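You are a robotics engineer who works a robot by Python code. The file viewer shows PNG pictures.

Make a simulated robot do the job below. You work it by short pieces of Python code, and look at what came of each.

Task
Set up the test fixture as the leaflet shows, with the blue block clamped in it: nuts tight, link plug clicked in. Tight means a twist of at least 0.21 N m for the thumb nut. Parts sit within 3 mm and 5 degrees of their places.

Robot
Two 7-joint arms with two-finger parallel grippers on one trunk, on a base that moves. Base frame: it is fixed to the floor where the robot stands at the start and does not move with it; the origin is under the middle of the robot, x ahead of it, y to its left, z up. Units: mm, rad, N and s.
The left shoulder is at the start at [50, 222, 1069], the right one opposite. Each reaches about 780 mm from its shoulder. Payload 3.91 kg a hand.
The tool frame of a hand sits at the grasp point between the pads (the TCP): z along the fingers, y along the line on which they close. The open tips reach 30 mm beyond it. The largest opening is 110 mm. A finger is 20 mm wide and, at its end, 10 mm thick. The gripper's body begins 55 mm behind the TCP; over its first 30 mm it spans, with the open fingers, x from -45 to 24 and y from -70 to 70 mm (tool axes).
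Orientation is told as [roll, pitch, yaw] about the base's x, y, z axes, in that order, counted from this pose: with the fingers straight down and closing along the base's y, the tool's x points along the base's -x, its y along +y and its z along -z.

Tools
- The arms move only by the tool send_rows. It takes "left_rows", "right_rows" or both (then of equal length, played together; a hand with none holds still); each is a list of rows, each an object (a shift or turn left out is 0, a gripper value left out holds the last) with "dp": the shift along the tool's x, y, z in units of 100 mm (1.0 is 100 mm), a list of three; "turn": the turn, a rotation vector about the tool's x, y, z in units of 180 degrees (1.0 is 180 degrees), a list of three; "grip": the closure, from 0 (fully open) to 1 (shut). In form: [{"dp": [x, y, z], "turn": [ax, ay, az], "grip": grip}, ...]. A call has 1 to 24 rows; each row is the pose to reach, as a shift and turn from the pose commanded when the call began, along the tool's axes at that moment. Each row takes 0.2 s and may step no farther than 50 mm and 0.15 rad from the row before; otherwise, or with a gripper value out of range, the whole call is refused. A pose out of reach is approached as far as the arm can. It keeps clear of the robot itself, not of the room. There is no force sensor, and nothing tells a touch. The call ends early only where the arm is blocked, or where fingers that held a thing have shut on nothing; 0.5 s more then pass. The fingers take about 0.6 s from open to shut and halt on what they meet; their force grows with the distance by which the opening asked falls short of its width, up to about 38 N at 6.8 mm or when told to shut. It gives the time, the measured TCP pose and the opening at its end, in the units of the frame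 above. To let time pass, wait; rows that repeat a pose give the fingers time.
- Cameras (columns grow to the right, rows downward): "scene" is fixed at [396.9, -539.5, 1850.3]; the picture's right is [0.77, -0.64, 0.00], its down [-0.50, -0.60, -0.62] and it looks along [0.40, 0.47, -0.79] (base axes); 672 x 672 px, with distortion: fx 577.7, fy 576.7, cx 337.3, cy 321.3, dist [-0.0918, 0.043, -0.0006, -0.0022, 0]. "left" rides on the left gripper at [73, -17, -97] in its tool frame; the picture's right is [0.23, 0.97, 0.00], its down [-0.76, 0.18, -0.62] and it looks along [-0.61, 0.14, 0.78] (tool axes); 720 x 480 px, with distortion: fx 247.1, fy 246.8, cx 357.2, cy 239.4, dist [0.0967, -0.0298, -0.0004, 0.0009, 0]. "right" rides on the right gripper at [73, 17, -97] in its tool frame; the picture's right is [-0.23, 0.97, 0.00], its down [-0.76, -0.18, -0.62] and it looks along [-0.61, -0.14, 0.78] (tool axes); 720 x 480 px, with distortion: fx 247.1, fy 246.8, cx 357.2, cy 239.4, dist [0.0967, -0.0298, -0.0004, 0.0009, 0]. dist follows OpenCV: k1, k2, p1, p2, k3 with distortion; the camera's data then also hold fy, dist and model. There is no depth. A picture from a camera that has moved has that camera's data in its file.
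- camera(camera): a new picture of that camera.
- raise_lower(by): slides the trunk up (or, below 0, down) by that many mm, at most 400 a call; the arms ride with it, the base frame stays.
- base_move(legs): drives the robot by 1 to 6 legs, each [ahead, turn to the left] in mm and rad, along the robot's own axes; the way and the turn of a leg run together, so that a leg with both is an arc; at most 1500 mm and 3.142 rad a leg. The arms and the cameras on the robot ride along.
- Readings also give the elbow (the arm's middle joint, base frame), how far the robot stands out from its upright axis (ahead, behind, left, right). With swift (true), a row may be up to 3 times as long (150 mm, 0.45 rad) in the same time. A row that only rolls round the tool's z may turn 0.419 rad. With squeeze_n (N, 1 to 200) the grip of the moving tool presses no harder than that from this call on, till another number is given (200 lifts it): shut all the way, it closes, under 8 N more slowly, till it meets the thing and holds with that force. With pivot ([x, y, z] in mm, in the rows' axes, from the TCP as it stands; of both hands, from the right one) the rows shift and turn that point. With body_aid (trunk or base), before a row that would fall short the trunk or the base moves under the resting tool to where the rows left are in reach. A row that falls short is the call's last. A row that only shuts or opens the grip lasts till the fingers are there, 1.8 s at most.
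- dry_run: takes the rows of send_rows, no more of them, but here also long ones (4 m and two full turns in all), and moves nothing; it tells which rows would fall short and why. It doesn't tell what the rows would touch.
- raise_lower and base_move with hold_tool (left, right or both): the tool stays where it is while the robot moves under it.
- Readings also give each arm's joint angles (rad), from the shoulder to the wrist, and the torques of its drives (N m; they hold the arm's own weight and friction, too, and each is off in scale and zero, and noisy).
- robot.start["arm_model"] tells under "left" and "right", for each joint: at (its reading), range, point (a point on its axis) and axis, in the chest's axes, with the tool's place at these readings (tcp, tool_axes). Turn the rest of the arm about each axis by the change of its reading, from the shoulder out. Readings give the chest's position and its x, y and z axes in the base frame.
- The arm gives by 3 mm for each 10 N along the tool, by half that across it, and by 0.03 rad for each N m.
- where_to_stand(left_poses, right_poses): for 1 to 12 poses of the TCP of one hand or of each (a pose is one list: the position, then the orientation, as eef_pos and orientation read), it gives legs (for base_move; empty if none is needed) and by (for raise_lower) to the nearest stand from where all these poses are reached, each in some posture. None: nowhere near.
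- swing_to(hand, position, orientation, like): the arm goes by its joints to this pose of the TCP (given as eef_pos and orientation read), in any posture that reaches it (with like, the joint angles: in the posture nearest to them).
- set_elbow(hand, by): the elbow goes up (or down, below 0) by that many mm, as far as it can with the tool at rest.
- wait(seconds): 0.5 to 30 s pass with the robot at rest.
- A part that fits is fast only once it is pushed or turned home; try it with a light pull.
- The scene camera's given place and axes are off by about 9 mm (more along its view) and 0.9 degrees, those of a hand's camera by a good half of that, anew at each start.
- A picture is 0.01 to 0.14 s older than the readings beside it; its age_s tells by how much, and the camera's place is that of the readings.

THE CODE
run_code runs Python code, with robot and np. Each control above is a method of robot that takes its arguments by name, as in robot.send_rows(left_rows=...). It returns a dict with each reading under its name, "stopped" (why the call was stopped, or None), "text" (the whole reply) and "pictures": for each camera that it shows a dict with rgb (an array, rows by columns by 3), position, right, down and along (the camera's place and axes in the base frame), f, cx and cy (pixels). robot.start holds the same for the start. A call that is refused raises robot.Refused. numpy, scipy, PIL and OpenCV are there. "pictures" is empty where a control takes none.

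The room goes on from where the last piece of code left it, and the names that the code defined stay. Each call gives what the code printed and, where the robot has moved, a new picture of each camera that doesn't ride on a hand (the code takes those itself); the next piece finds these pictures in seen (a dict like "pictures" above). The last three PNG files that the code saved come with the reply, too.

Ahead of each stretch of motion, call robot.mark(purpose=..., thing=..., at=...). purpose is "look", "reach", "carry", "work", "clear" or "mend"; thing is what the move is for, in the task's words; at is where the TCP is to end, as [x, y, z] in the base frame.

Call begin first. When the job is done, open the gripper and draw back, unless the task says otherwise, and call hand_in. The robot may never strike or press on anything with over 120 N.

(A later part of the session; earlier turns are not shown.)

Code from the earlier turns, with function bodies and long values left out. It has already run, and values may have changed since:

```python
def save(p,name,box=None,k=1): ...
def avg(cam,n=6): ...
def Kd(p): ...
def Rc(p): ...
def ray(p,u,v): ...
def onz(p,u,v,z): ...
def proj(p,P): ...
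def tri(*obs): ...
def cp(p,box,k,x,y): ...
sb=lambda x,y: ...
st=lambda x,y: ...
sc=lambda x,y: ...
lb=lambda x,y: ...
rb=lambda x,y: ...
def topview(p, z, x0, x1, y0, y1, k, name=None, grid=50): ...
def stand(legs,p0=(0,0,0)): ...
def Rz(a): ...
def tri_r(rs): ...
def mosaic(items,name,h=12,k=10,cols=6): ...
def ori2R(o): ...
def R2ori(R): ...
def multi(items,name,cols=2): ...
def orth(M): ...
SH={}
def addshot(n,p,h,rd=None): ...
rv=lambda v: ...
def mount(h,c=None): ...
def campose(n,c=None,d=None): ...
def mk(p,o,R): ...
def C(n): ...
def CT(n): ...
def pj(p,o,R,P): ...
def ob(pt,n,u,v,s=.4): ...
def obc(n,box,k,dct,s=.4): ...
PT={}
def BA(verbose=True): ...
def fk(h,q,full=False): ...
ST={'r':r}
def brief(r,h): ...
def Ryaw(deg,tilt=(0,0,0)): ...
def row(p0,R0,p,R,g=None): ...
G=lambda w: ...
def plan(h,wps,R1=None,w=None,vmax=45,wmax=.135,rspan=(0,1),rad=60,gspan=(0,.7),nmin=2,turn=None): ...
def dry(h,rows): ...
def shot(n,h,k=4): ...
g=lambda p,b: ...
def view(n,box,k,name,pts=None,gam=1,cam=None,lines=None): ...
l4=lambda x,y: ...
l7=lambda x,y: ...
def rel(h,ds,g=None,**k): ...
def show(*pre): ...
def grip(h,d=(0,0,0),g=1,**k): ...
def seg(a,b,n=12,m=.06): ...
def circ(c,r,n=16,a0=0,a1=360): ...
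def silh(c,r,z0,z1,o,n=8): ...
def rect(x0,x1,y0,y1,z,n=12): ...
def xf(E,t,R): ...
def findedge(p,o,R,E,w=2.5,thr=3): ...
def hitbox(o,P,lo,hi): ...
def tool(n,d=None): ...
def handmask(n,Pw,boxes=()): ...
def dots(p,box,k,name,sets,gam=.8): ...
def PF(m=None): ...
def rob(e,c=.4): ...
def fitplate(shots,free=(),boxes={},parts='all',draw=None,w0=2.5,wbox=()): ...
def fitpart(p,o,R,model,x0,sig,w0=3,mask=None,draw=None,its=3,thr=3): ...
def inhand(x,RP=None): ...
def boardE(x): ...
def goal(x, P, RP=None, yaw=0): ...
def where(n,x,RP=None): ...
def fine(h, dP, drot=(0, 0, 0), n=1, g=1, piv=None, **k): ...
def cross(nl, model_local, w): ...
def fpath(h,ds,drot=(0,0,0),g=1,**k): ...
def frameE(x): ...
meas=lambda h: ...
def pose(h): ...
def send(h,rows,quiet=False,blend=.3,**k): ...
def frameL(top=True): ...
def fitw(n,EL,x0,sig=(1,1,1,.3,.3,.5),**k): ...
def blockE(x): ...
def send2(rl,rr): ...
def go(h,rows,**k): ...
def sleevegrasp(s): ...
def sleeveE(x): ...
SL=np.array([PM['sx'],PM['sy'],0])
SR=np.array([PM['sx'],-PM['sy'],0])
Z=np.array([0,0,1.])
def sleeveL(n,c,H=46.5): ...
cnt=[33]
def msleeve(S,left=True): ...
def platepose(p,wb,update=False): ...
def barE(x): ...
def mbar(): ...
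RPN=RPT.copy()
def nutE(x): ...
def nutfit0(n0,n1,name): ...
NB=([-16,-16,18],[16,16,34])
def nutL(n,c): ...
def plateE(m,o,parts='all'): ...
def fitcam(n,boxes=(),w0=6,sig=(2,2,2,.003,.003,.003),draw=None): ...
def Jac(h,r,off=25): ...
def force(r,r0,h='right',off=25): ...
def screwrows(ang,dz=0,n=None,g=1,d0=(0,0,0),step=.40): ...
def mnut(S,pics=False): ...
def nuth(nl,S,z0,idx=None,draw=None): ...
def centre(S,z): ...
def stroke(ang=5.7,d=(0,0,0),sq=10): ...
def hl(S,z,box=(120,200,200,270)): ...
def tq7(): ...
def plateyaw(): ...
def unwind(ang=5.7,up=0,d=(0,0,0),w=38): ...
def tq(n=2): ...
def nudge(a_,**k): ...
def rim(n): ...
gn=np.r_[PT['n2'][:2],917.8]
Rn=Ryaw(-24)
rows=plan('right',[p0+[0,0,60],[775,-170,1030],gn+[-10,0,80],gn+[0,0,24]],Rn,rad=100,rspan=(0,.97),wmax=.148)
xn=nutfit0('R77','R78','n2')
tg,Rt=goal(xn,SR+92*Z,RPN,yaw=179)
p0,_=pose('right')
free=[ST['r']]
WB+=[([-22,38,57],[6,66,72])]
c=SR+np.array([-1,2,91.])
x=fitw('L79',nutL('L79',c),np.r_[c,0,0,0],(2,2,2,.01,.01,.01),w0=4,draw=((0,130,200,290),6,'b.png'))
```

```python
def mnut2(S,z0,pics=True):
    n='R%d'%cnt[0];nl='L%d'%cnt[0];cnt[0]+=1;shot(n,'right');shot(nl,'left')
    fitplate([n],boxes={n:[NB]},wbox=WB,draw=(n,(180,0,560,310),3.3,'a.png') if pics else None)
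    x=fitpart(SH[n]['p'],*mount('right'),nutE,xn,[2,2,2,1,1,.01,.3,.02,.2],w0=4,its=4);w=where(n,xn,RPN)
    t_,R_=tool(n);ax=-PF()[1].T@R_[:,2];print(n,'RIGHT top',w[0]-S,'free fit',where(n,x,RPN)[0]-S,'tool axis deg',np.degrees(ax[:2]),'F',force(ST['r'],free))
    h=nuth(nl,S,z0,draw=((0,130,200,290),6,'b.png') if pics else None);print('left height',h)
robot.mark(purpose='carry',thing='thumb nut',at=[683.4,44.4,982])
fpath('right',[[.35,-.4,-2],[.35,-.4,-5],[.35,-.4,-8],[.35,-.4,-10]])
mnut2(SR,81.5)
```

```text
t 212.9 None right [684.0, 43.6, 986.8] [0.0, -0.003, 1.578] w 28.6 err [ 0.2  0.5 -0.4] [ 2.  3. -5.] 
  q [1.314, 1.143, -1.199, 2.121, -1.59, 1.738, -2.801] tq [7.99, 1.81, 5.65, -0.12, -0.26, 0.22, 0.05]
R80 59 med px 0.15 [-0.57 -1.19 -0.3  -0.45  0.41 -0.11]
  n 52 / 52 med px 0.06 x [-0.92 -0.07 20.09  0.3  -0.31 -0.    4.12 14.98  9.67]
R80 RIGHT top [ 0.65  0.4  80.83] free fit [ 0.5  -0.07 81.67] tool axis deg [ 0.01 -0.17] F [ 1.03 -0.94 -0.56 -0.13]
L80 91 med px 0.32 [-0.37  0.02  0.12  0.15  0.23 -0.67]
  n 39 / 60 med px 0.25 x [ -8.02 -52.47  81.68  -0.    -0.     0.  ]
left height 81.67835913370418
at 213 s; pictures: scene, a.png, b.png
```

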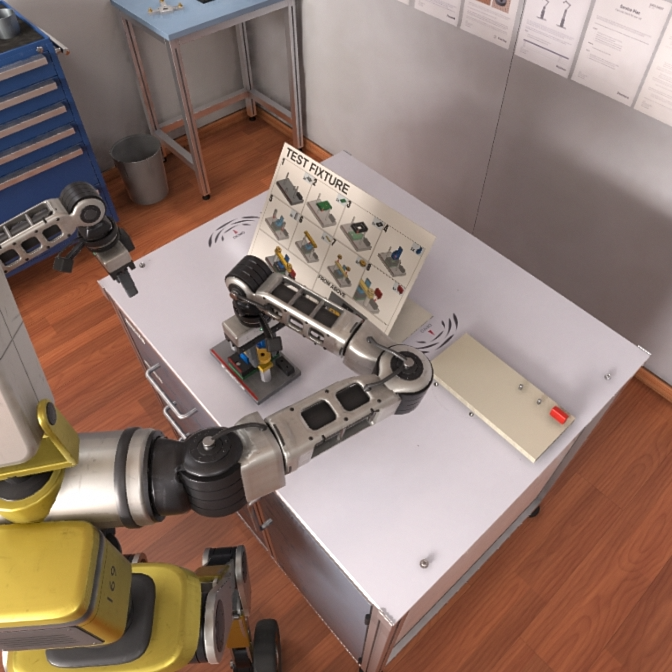

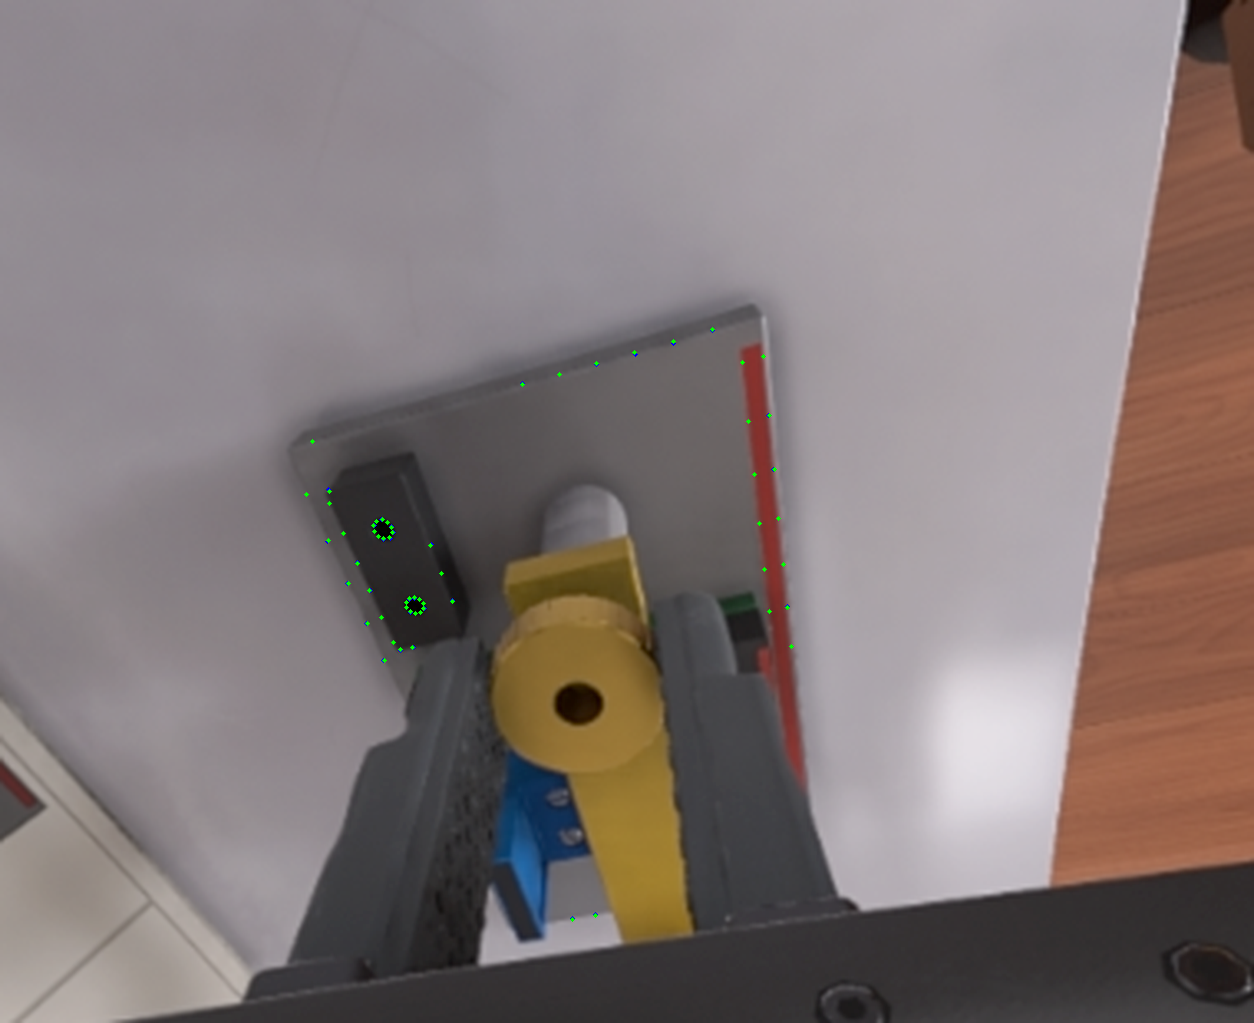

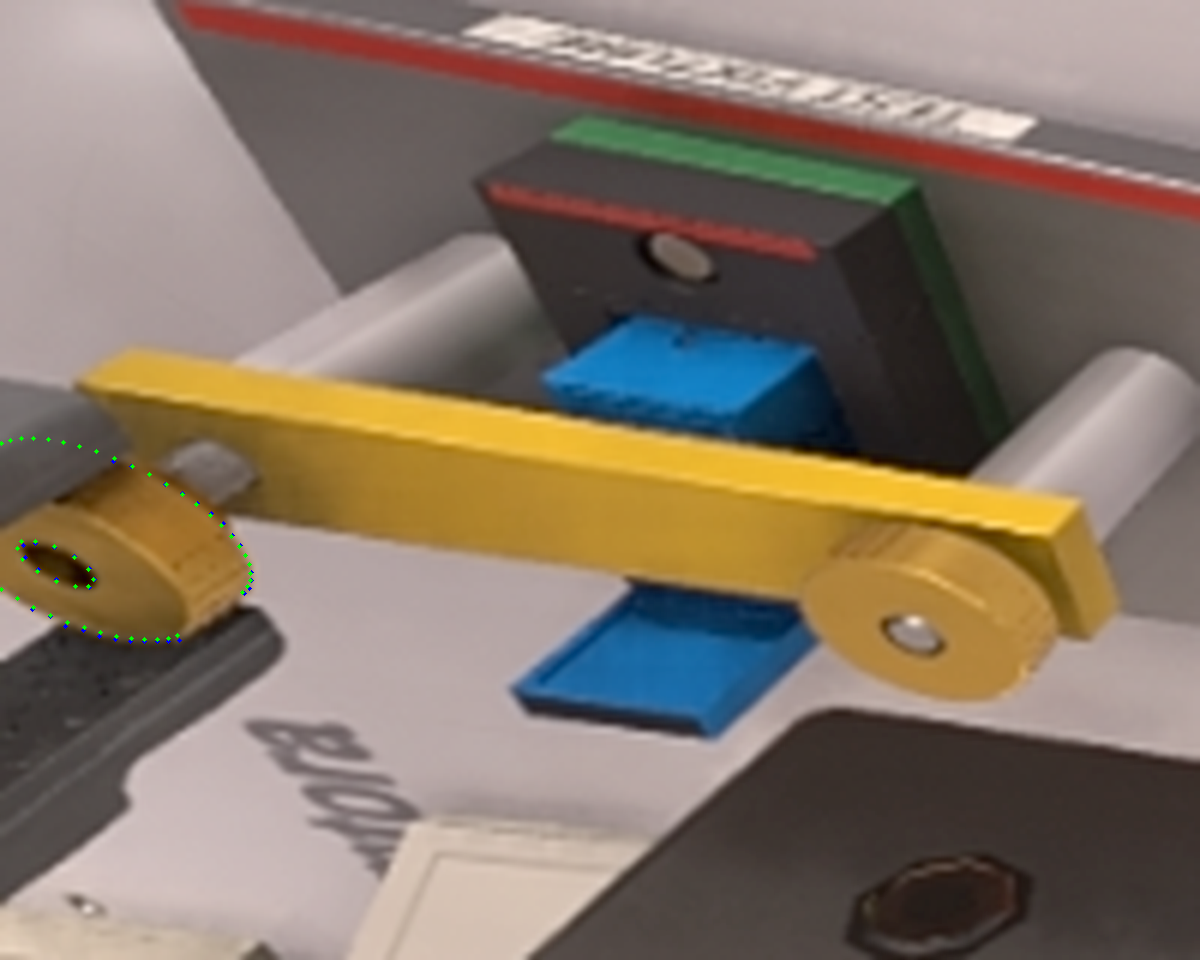

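```python
free.append(ST['r'])
fpath('right',[[-.15,0,-3],[-.15,0,-5.5],[-.15,0,-7.2]],blend=0)
mnut2(SR,77,pics=False)
```

```text
t 213.6 None right [684.0, 43.9, 982.5] [-0.002, -0.005, 1.58] w 28.6 err [0.3 0.6 2.6] [ 3. -0. -2.] 
  q [1.304, 1.145, -1.204, 2.121, -1.602, 1.726, -2.805] tq [6.63, 2.58, 4.18, -0.71, -0.38, 0.52, -0.05]
R81 61 med px 0.11 [ 0.01 -0.64 -0.49 -0.22  0.09 -0.22]
  n 52 / 52 med px 0.07 x [-1.05 -0.12 20.35  0.27 -0.08 -0.    4.15 14.98  9.66]
R81 RIGHT top [-0.03  0.61 76.64] free fit [-0.13  0.26 77.22] tool axis deg [-0.07 -0.26] F [ 1.79 -1.53 -4.99  0.02]
L81 82 med px 0.21 [-0.49 -0.35  0.27 -0.53  0.42 -0.7 ]
  n 44 / 60 med px 0.38 x [ -8.02 -52.47  76.9   -0.    -0.     0.  ]
left height 76.90121630737288
at 214 s; pictures: scene
```

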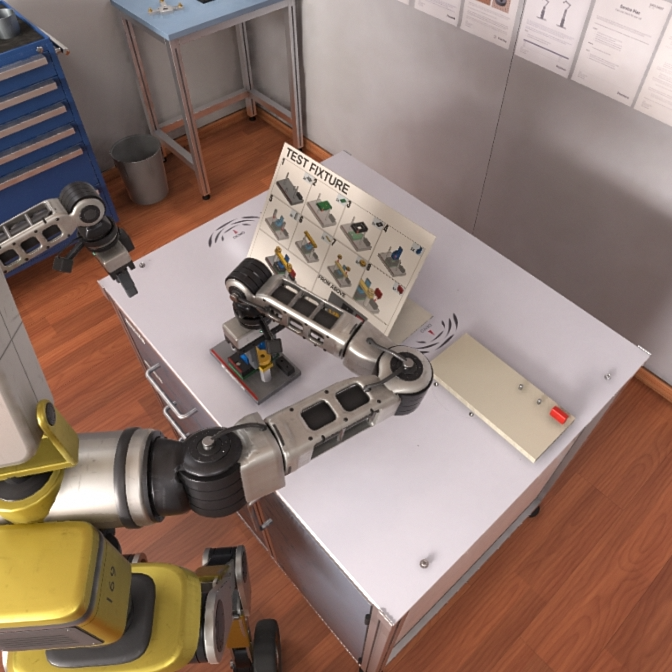

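```python
robot.mark(purpose='work',thing='thumb nut',at=[684,43.9,979])
rows=screwrows(5.6,-1.2)
print(robot.dry_run(right_rows=rows)['text'][:200])
send('right',rows,blend=0,pivot=[-1.0,-0.1,25])
RB=(0,170,90,260)
hl(SR,76,RB)
```

```text
every row is in reach
t 216.7 None right [683.0, 44.0, 981.7] [-0.001, 0.002, 2.271] w 28.6 err [-1.4  0.6  3. ] [-3. -0.  6.] 
  q [1.255, 1.131, -1.15, 2.119, -1.618, 1.754, 2.791] tq [7.01, 3.54, 4.95, -0.48, -0.37, 0.37, -0.03]
L82 77 med px 0.21 [-0.44 -0.42  0.34 -0.61  0.32 -0.74]
  n 46 / 60 med px 0.34 x [ -8.02 -52.47  75.75  -0.    -0.     0.  ]
HEIGHT 75.75 F [ 1.56 -1.09 -2.92 -0.  ]
at 217 s; pictures: scene, b.png
```

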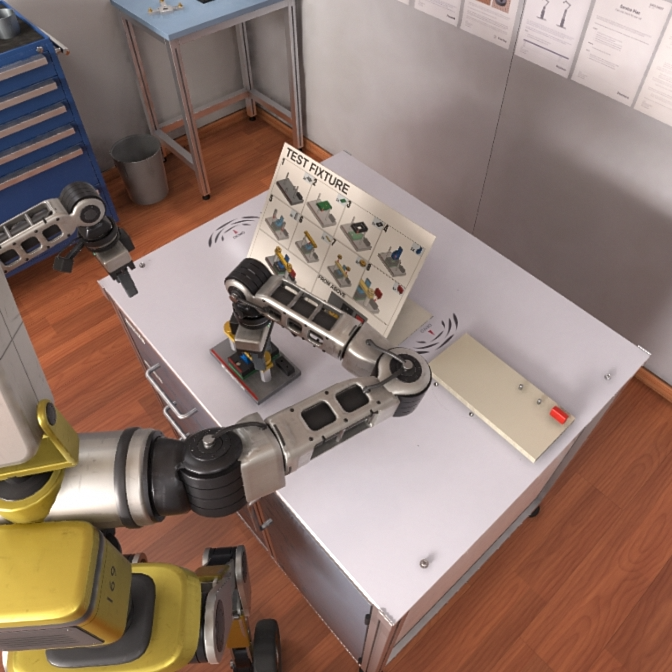

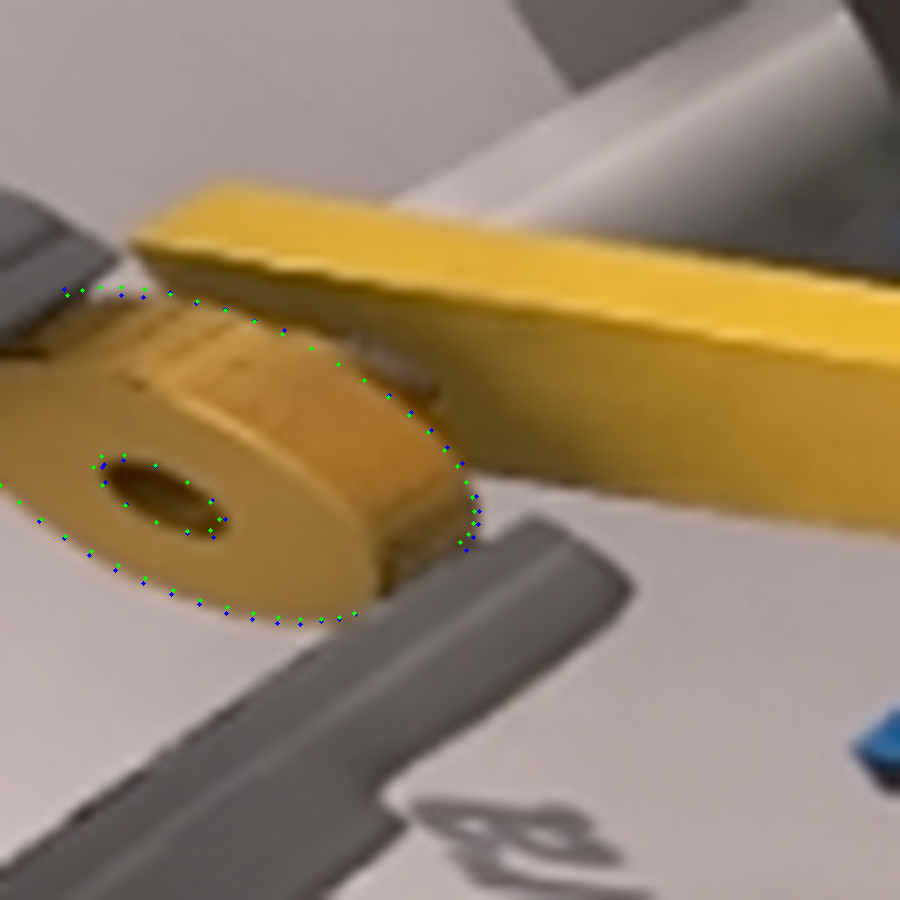

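```python
def centre(S,z):
    n='R%d'%cnt[0];cnt[0]+=1;shot(n,'right');fitplate([n],boxes={n:[NB]},wbox=WB);t_,R_=tool(n);tp,Rp=PF()
    x0=xn.copy();x0[:3]=R_.T@(tp+Rp@(S+z*Z)-t_);x=fitpart(SH[n]['p'],*mount('right'),nutE,x0,[2,2,.5,.1,.1,.01,.3,.02,.2],w0=4,its=4)
    off=R_@np.r_[x[:2]-[-.15,-.18],0];print('nut in tool',x[:3],'world offset',off);return off
unwind(5.65,up=2.7,d=(-1.0,1.0,0))
off=centre(SR,75.75)
```

```text
t 220.7 None right [682.7, 44.5, 981.7] [-0.001, -0.008, 1.636] w 37.8 err [-0.7  0.1  0.3] [6. 1. 4.] 
  q [1.29, 1.141, -1.196, 2.122, -1.613, 1.726, -2.855] tq [7.8, 2.16, 5.97, -0.34, 0.05, 0.01, 0.01]
R83 63 med px 0.14 [ 0.55 -1.06 -0.76 -0.38 -0.07 -0.38]
  n 52 / 52 med px 0.07 x [-0.38 -0.04 20.39 -0.16  0.04  0.    4.18 14.98  9.69]
nut in tool [-0.38 -0.04 20.39] world offset [-0.16  0.22  0.  ]
at 221 s; pictures: scene
```

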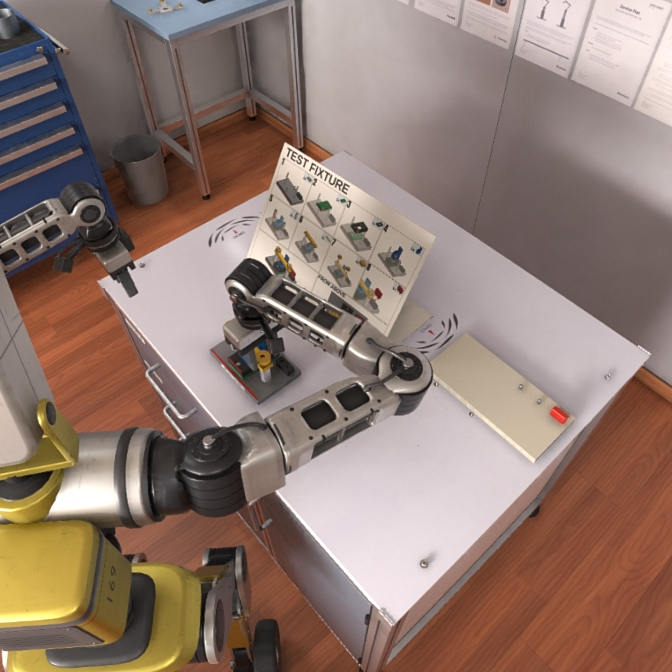

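```python
free=[ST['r']]
stroke(5.65);h1=hl(SR,74.6,RB)
if 74.1<h1<75.1:
    unwind(5.65);free.append(ST['r']);stroke(5.65);h2=hl(SR,73.5,RB)
```

```text
t 225.2 None right [684.1, 44.3, 980.4] [-0.003, 0.0, 2.263] w 29.5 err [ 0.7 -0.1  0.3] [-0. -1. -2.] 
  q [1.232, 1.126, -1.131, 2.119, -1.628, 1.759, 2.798] tq [8.18, 2.0, 6.06, -0.49, -0.05, -0.01, -0.03]
L84 80 med px 0.26 [-0.76 -0.78  0.38 -1.    0.59 -1.21]
  n 45 / 60 med px 0.36 x [ -8.02 -52.47  74.67  -0.    -0.    -0.  ]
HEIGHT 74.67 F [0.45 0.29 0.33 0.04]
t 229.1 None right [684.3, 43.9, 980.6] [-0.003, -0.006, 1.641] w 37.7 err [ 0.9 -0.5  0.5] [ 4. -1.  9.] 
  q [1.272, 1.138, -1.176, 2.122, -1.618, 1.735, -2.862] tq [8.16, 2.07, 5.9, 0.3, 0.04, 0.05, 0.01]
t 233.3 None right [683.4, 44.5, 980.7] [-0.002, 0.007, 2.266] w 28.9 err [0.  0.1 2. ] [-6. -4.  1.] 
  q [1.248, 1.124, -1.15, 2.117, -1.628, 1.758, 2.8] tq [8.18, 1.4, 5.98, 0.4, 0.1, -0.52, 0.03]
L85 85 med px 0.25 [-0.41 -0.46  0.27 -0.5   0.37 -0.78]
  n 44 / 60 med px 0.34 x [ -8.02 -52.47  73.7   -0.    -0.    -0.  ]
HEIGHT 73.7 F [-1.22  2.25 -0.58 -0.01]
at 233 s; pictures: scene, b.png
```

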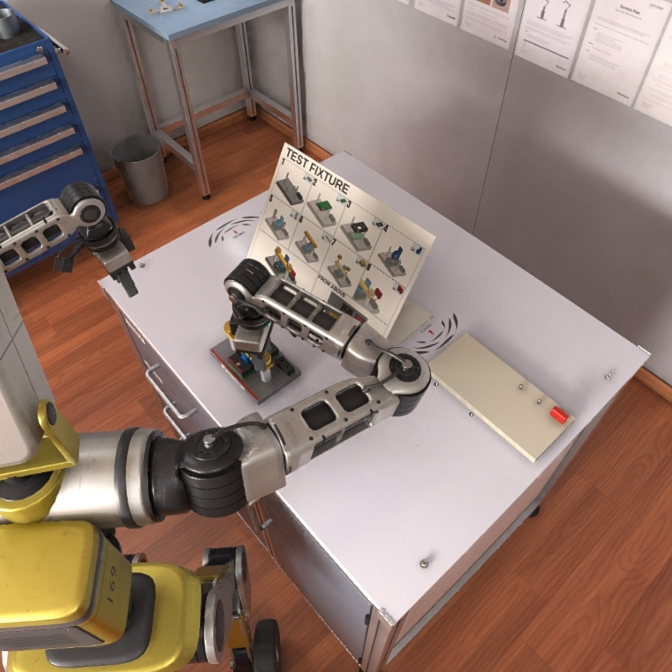

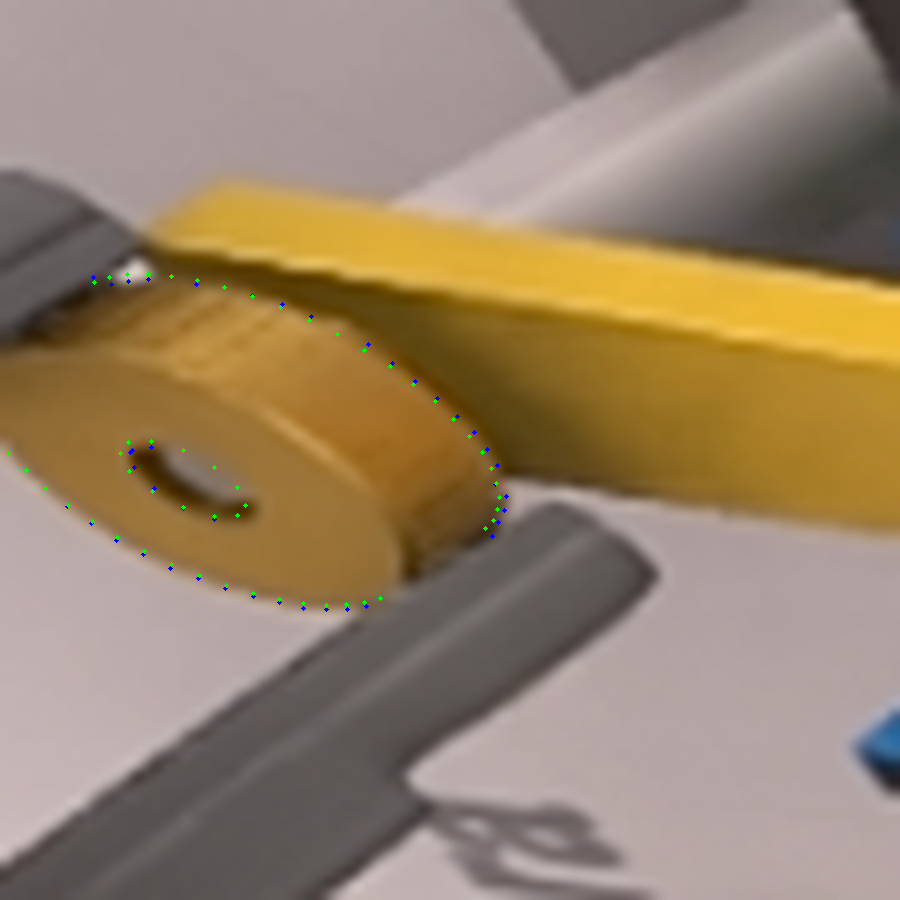

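```python
unwind(5.65,d=(0,0,1.0));free.append(ST['r']);stroke(5.65);h3=hl(SR,72.6,RB)
print(tq7(),plateyaw())
```

```text
t 237.2 None right [684.6, 44.4, 979.8] [0.001, -0.004, 1.636] w 37.4 err [ 1.2 -0.   0.1] [2. 3. 4.] 
  q [1.265, 1.134, -1.173, 2.119, -1.62, 1.735, -2.859] tq [8.34, 2.55, 5.94, -0.07, 0.08, 0.04, -0.11]
t 241.6 None right [684.6, 44.9, 978.4] [-0.003, 0.0, 2.266] w 29.0 err [ 1.2  0.5 -0. ] [-0. -1.  1.] 
  q [1.251, 1.131, -1.152, 2.121, -1.623, 1.749, 2.796] tq [8.31, 1.82, 5.29, -0.02, 0.0, 0.16, 0.08]
L86 86 med px 0.24 [-0.37 -0.49  0.21 -0.52  0.46 -0.62]
  n 44 / 60 med px 0.34 x [ -8.02 -52.47  72.52  -0.    -0.    -0.  ]
HEIGHT 72.52 F [ 0.22 -0.43 -1.16 -0.1 ]
0.08 0.4609186512453567
at 242 s; pictures: scene, b.png
```

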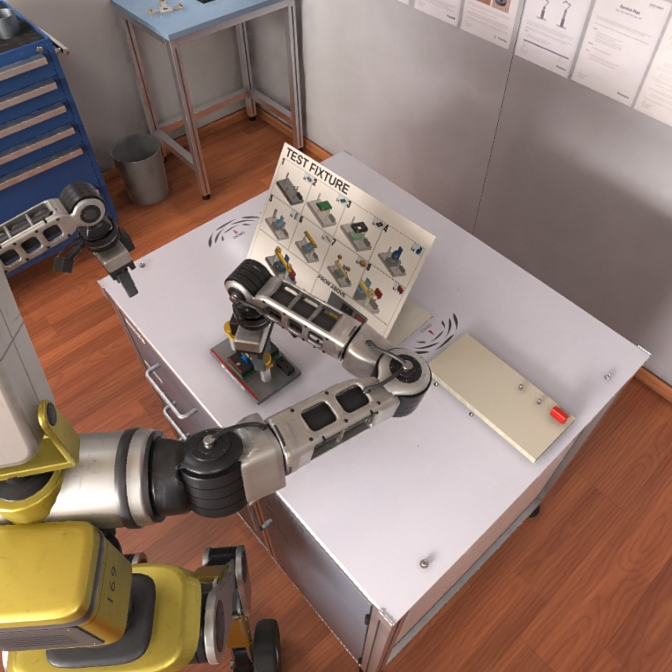

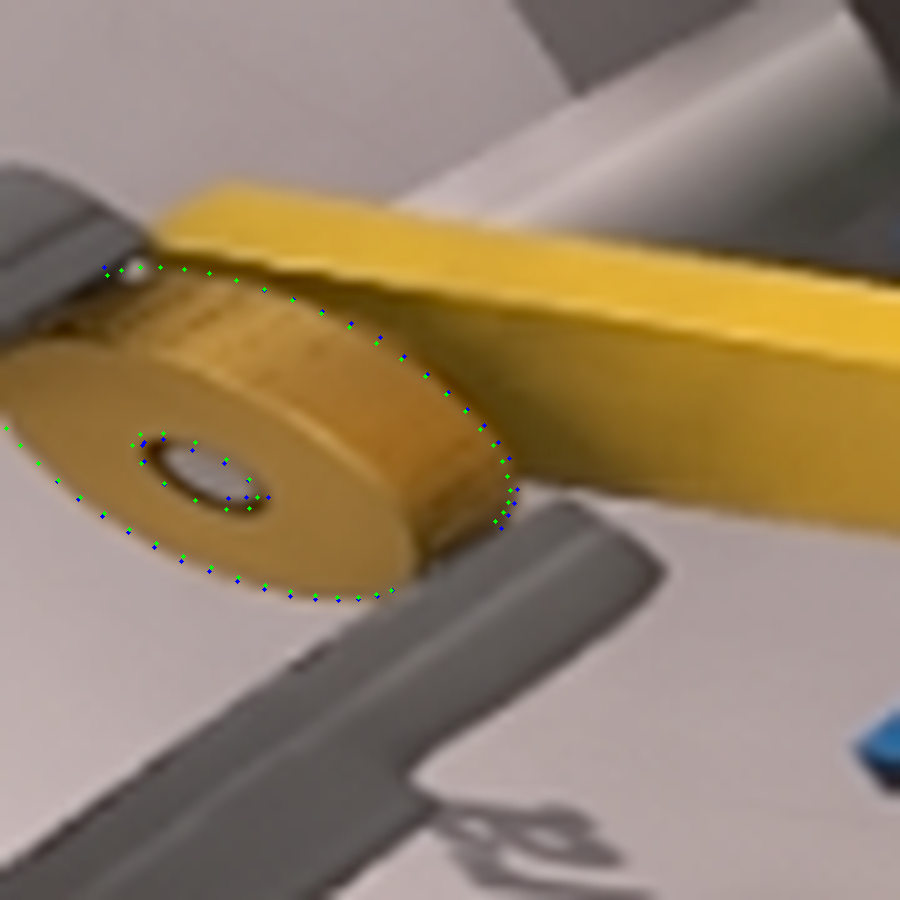

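```python
unwind(4.8,d=(-.4,0,0.3));free=[ST['r']];stroke(3.0);h4=hl(SR,72.0,RB)
print(tq7(),plateyaw())
```

```text
t 244.7 None right [684.1, 44.6, 978.6] [-0.001, -0.003, 0.79] w 38.2 err [ 1.1  0.2 -0.1] [-1. -1.  8.] 
  q [1.285, 1.138, -1.197, 2.122, -1.616, 1.728, -2.007] tq [8.47, 2.34, 5.56, -0.23, 0.08, -0.08, -0.06]
t 247.6 None right [684.9, 45.3, 978.0] [0.002, 0.006, -2.218] w 29.3 err [1.9 0.9 0.1] [ 2. -3.  0.] 
  q [1.23, 1.127, -1.136, 2.122, -1.635, 1.751, 0.995] tq [7.19, 2.63, 5.0, 0.44, 0.43, 0.04, 0.22]
L87 79 med px 0.21 [-0.41 -0.54  0.27 -0.63  0.41 -0.69]
  n 19 / 60 med px 0.31 x [ -8.02 -52.47  71.39   0.    -0.    -0.  ]
HEIGHT 71.39 F [-1.75 -1.24 -1.49 -0.27]
0.22 0.406337533258205
at 248 s; pictures: scene, b.png
```

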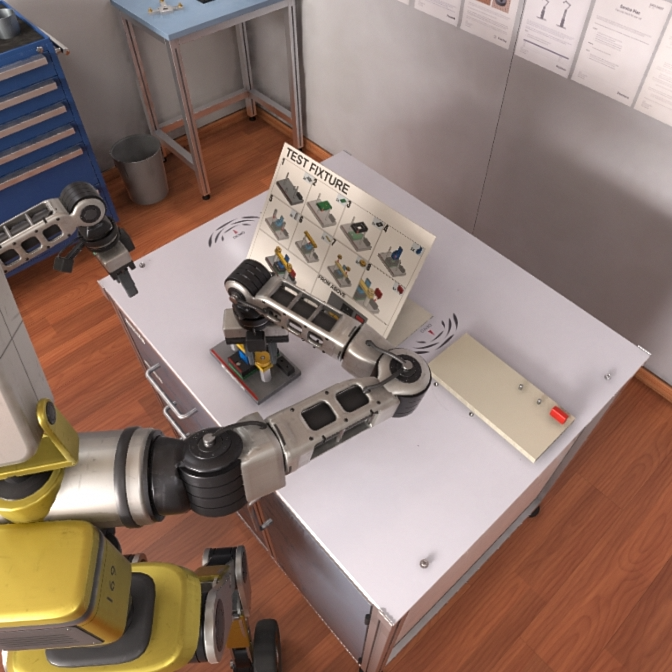

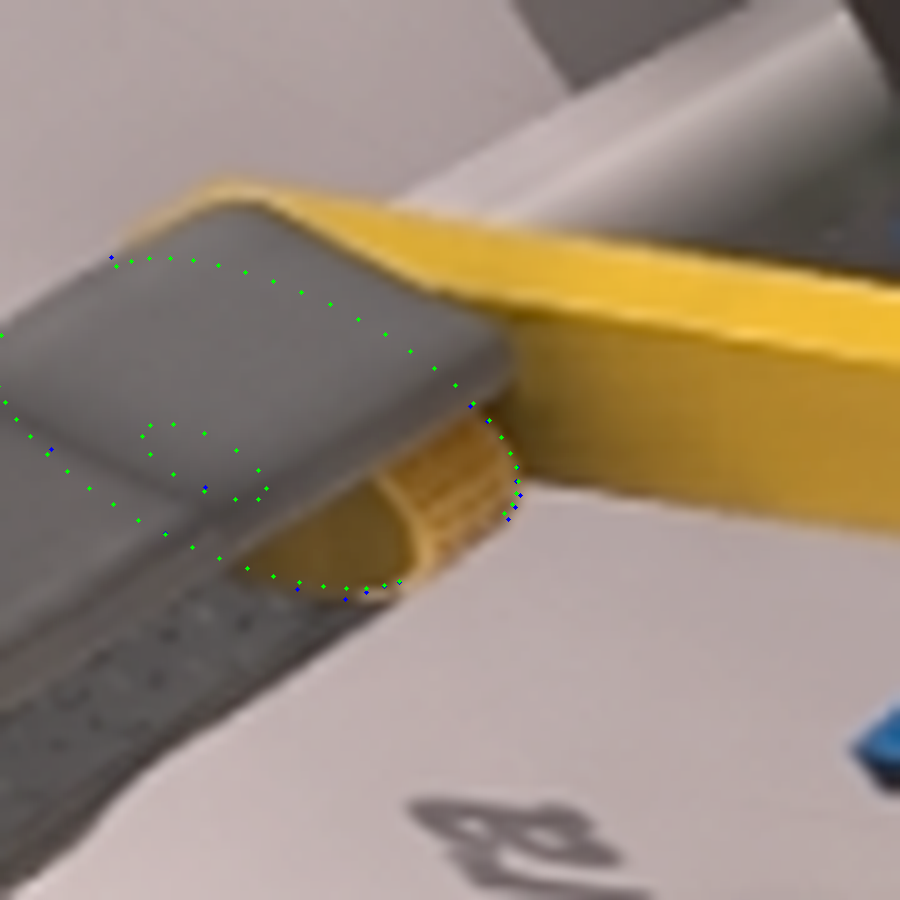

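```python
send('right',[dict(grip=1)],squeeze_n=200,blend=0)
nudge(.15)
```

```text
t 248.0 None right [684.8, 45.3, 978.0] [0.003, 0.006, -2.216] w 28.4 err [1.8 0.9 0.1] [ 1. -4.  2.] 
  q [1.23, 1.129, -1.136, 2.124, -1.637, 1.749, 0.997] tq [7.74, 2.16, 5.23, 0.41, 0.52, 0.25, 0.03]
turn 0.15 tq 0.34 [-1.43  0.42  0.48 -0.38] lag 16.0 w 28.4 q7 1.133 plate 0.39
at 249 s; pictures: scene
```

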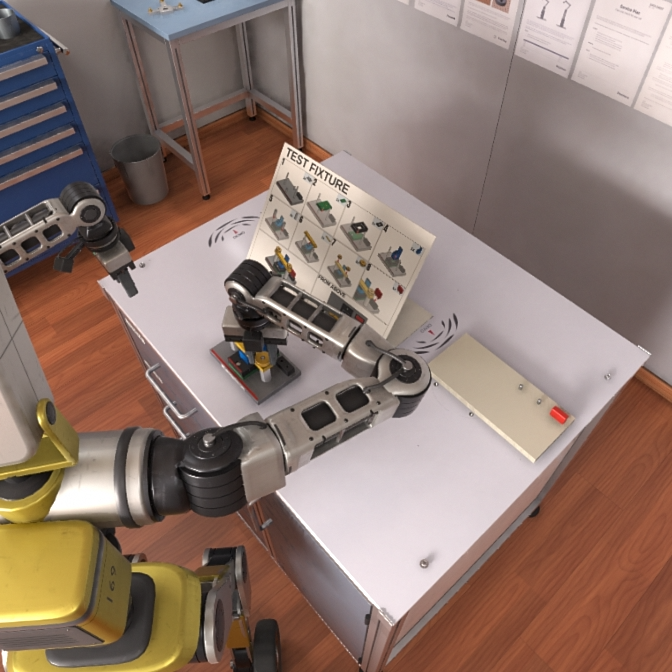

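```python
print([robot.camera(camera='right').get('right_joint torques',[0]*7)[6] for i in range(6)])
pa=avg('right',4)
nudge(.1)
print([robot.camera(camera='right').get('right_joint torques',[0]*7)[6] for i in range(6)])
pb=avg('right',4)
save(pa,'a.png',(300,150,420,260),8);save(pb,'b.png',(300,150,420,260),8)
```

```text
[0, 0, 0, 0, 0, 0]
turn 0.1 tq 0.53 [-0.3  -0.39  0.63 -0.54] lag 16.0 w 28.8 q7 1.232 plate 0.37
[0, 0, 0, 0, 0, 0]
at 249 s; pictures: scene, a.png, b.png
```

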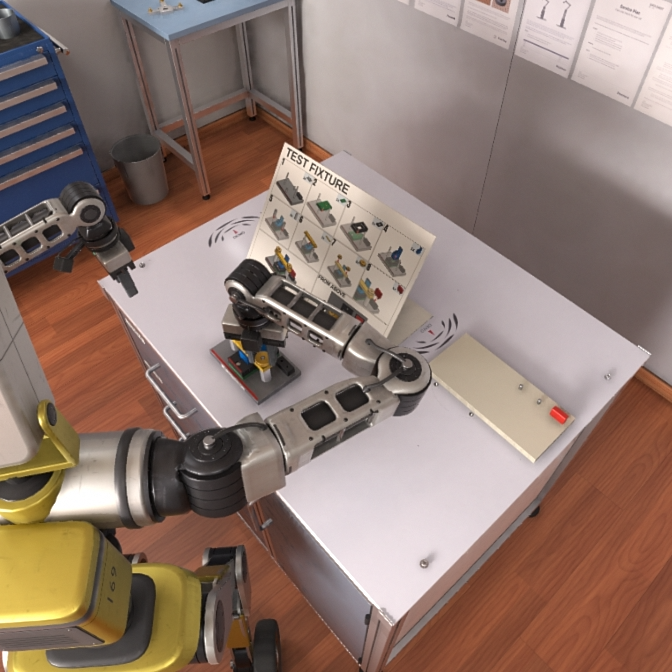

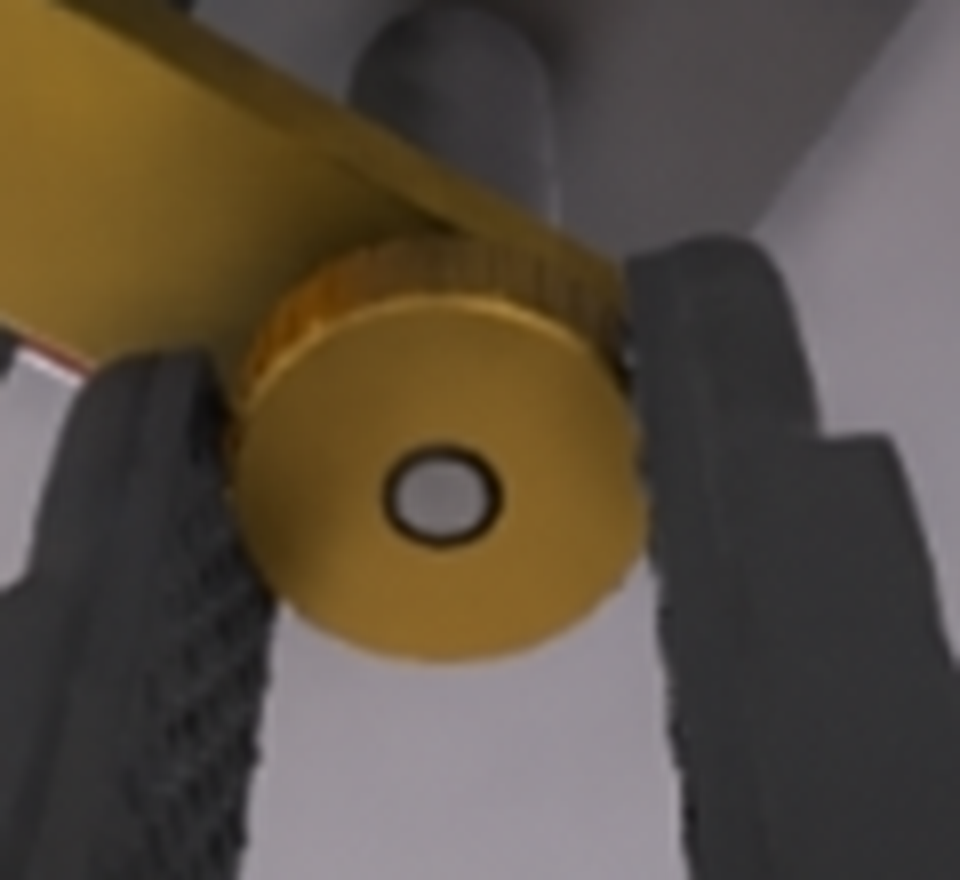

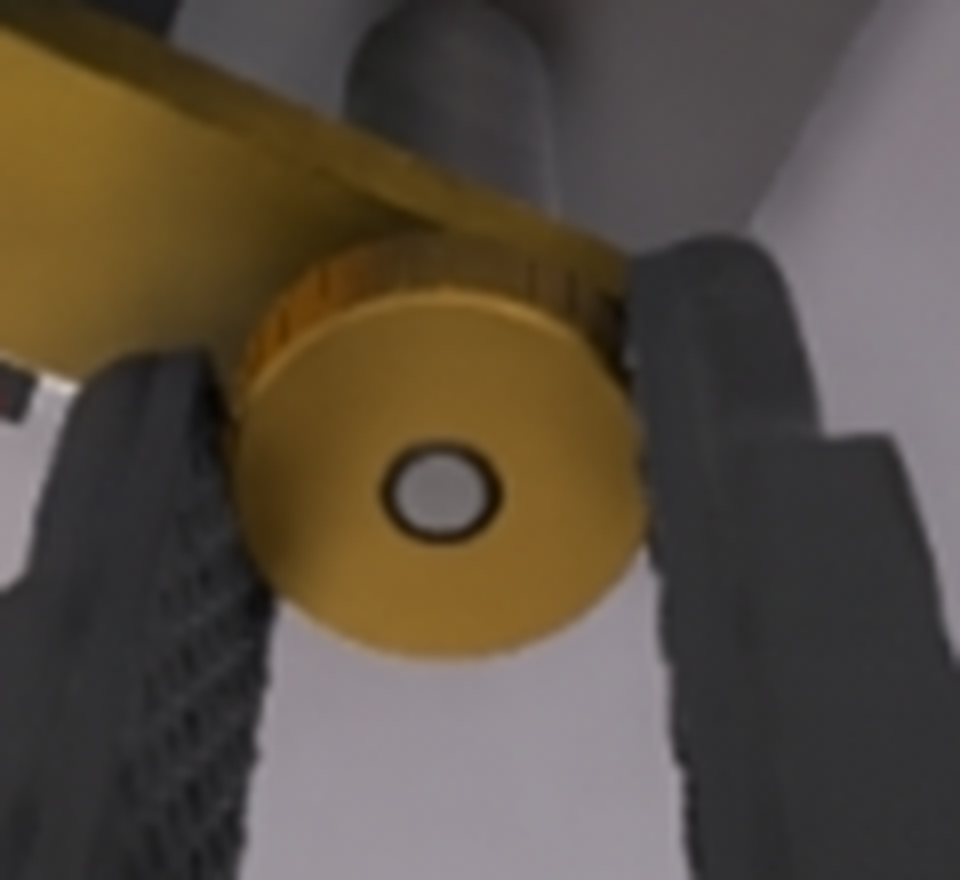

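```python
Rg=Ryaw(-177.5,Rz(np.radians(2.5))@np.array([0,-15,0]));print(Rg)
pc=np.array([1059.2,-387.7,898.]);pg=pc-Rg[:,2]*23;print(pg)
robot.mark(purpose='clear',thing='thumb nut',at=[684,44,1020])
send('right',[dict(grip=G(42))],blend=0)
p0,_=pose('right')
robot.mark(purpose='reach',thing='link plug',at=pg.tolist())
rows=plan('right',[p0+[0,0,55],[790,-190,1030],pg+[-25,10,85],pg+[0,0,35]],Rg,rspan=(.08,.92),rad=70)
print(len(rows))
go('right',rows)
shot('P1','right');shot('L88','left')
view('P1',(250,100,470,320),5,'a.png',pts={k:PT[k] for k in ['rFL','rFR','rBL','rBR']})
save(SH['L88']['p'],'b.png',(0,130,230,300),5)
```

```text
[[ 0.97  0.04  0.26]
 [ 0.04 -1.    0.01]
 [ 0.26  0.   -0.97]]
[1053.25 -387.96  920.22]
t 249.7 None right [684.8, 45.0, 977.9] [0.002, 0.001, -2.47] w 42.5 err [1.8 0.6 0. ] [-3. -0. -2.] 
  q [1.272, 1.133, -1.178, 2.117, -1.618, 1.74, 1.25] tq [8.37, 1.69, 5.83, -0.09, -0.02, -0.04, 0.01]
17
t 253.6 None right [1054.3, -388.9, 955.1] [-0.001, 0.266, -3.096] w 42.5 err [ 1.  -0.9 -0.1] [ 1. -4.  2.] 
  q [1.272, 1.606, -1.41, 0.59, -1.424, 1.239, -0.105] tq [2.81, 6.01, 4.06, -0.8, 0.0, -0.36, -0.01]
at 254 s; pictures: scene, a.png, b.png
```

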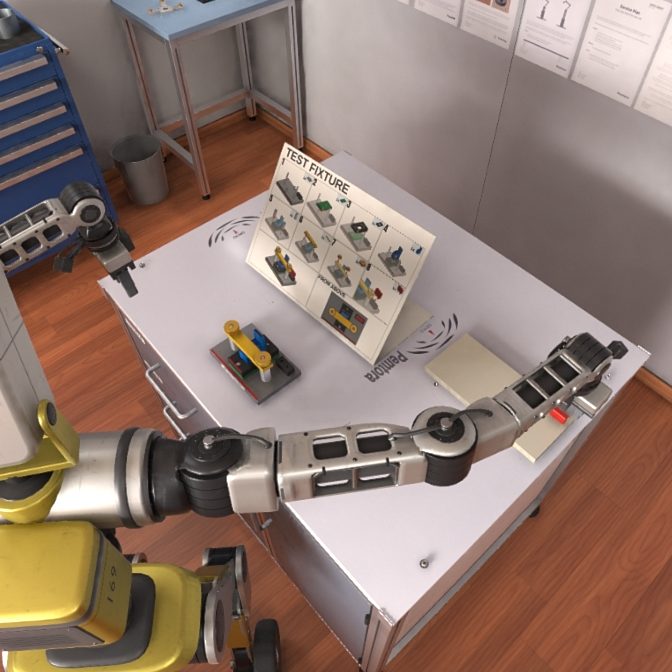

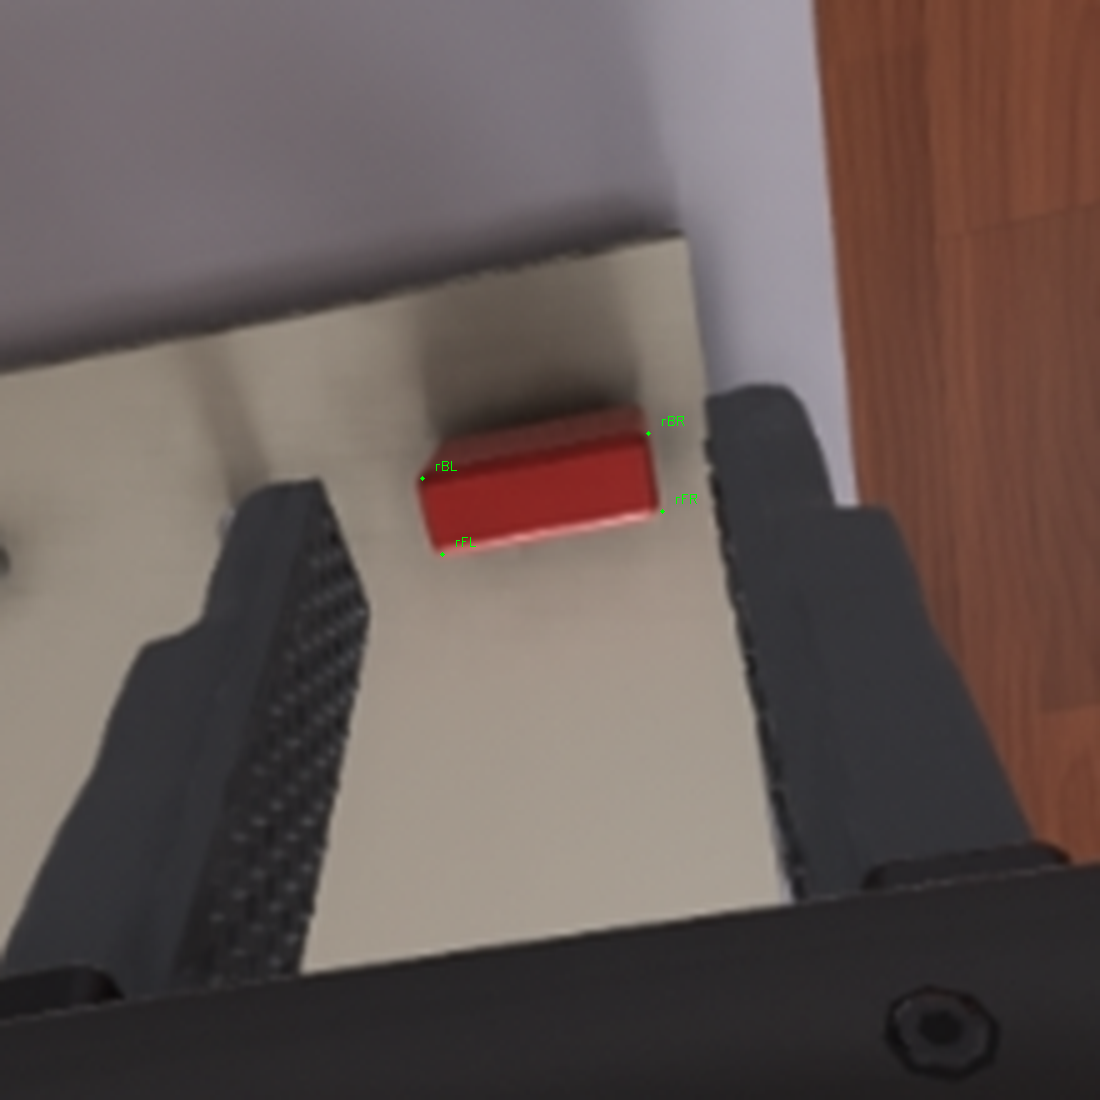

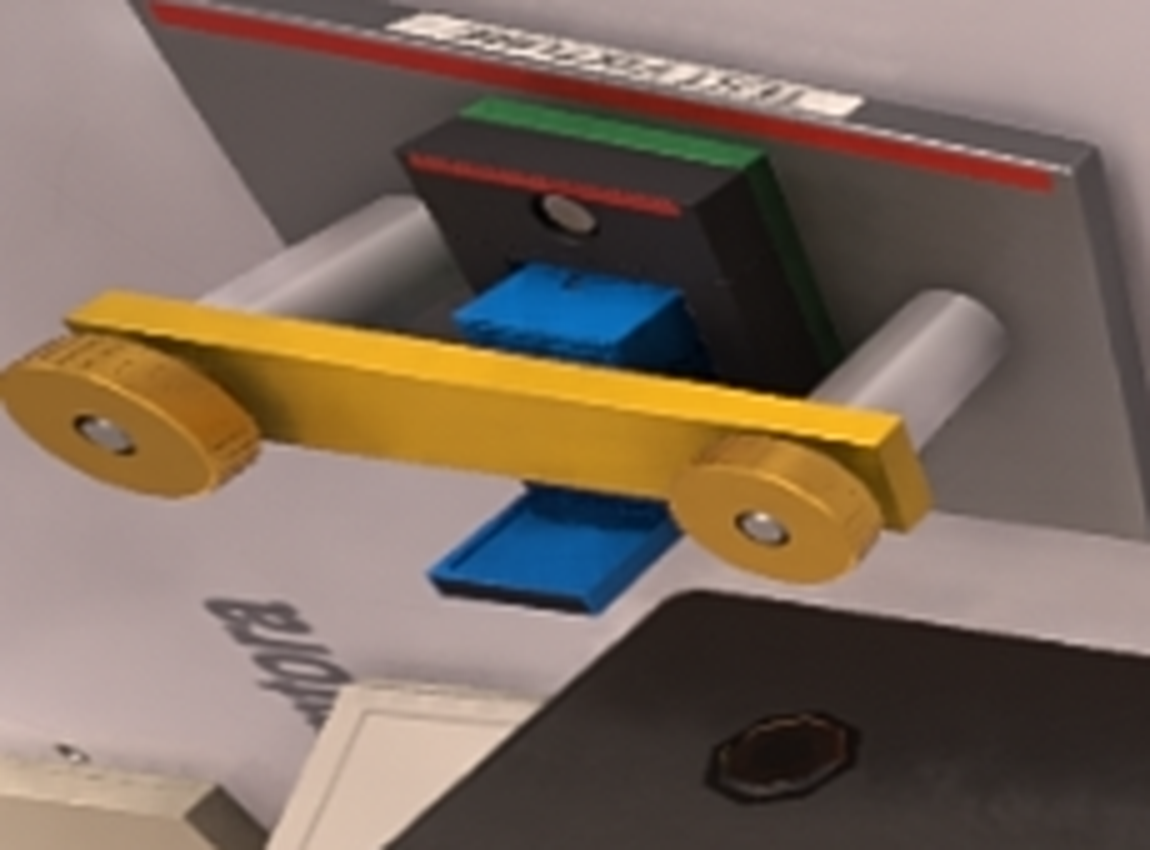

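```python
print(nuth('L88',SR,72),nuth('L88',SL,72))
for n in SH:
    try:
        o,R=campose(n);d=pc-o
        if d@R[:,2]>0:
            uv=pj(SH[n]['p'],o,R,pc)
            if 0<uv[0]<720 and 0<uv[1]<300 and np.linalg.norm(d)<420: print(n,uv.round(),(-d).round())
    except Exception as e: print(n,e)
```

```text
L88 87 med px 0.25 [-0.38 -0.49  0.22 -0.44  0.41 -0.66]
  n 47 / 60 med px 0.36 x [ -8.02 -52.47  71.79  -0.    -0.    -0.  ]
L88 87 med px 0.25 [-0.38 -0.49  0.22 -0.44  0.41 -0.66]
  n 48 / 60 med px 0.19 x [-8.02 51.88 72.07 -0.   -0.    0.  ]
71.78554726956295 72.06665061936452
R7 [688. 125.] [-274.  169.  269.]
R27 [541.  32.] [-48. 116. 220.]
R28 [537.  28.] [-48. 114. 220.]
R29 [488. 149.] [ 34.  70. 187.]
R30 [514. 153.] [ 34.  69. 152.]
R31 [476. 138.] [ 29.  71. 211.]
R36 [419. 171.] [ 36.  24. 184.]
R37 [430. 181.] [ 37.  25. 151.]
R38 [416. 162.] [ 32.  25. 201.]
R43 [498. 197.] [-69.  91. 138.]
R44 [518. 220.] [-69.  92. 114.]
R45 [500. 201.] [-68.  91. 134.]
R49 [297. 276.] [-106.  113.  138.]
R50 [287. 300.] [-107.  115.  116.]
R51 [297. 274.] [-108.  114.  141.]
R76 [369. 246.] [-100.   65.  141.]
R77 [370. 269.] [-101.   65.  118.]
R78 [371. 245.] [-100.   64.  141.]
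P1 [359. 196.] [ 39. -17. 169.]
at 254 s; pictures: none, as the robot has not moved
```

```python
its=[]
for n in ['R30','R37','R44','R50','R76','R77']:
    u,v=pj(SH[n]['p'],*campose(n),pc).round().astype(int);its.append((SH[n]['p'],(u-40,v-35,u+40,v+35),6.5))
multi(its,'a.png',3)
```

```text
at 254 s; pictures: a.png
```

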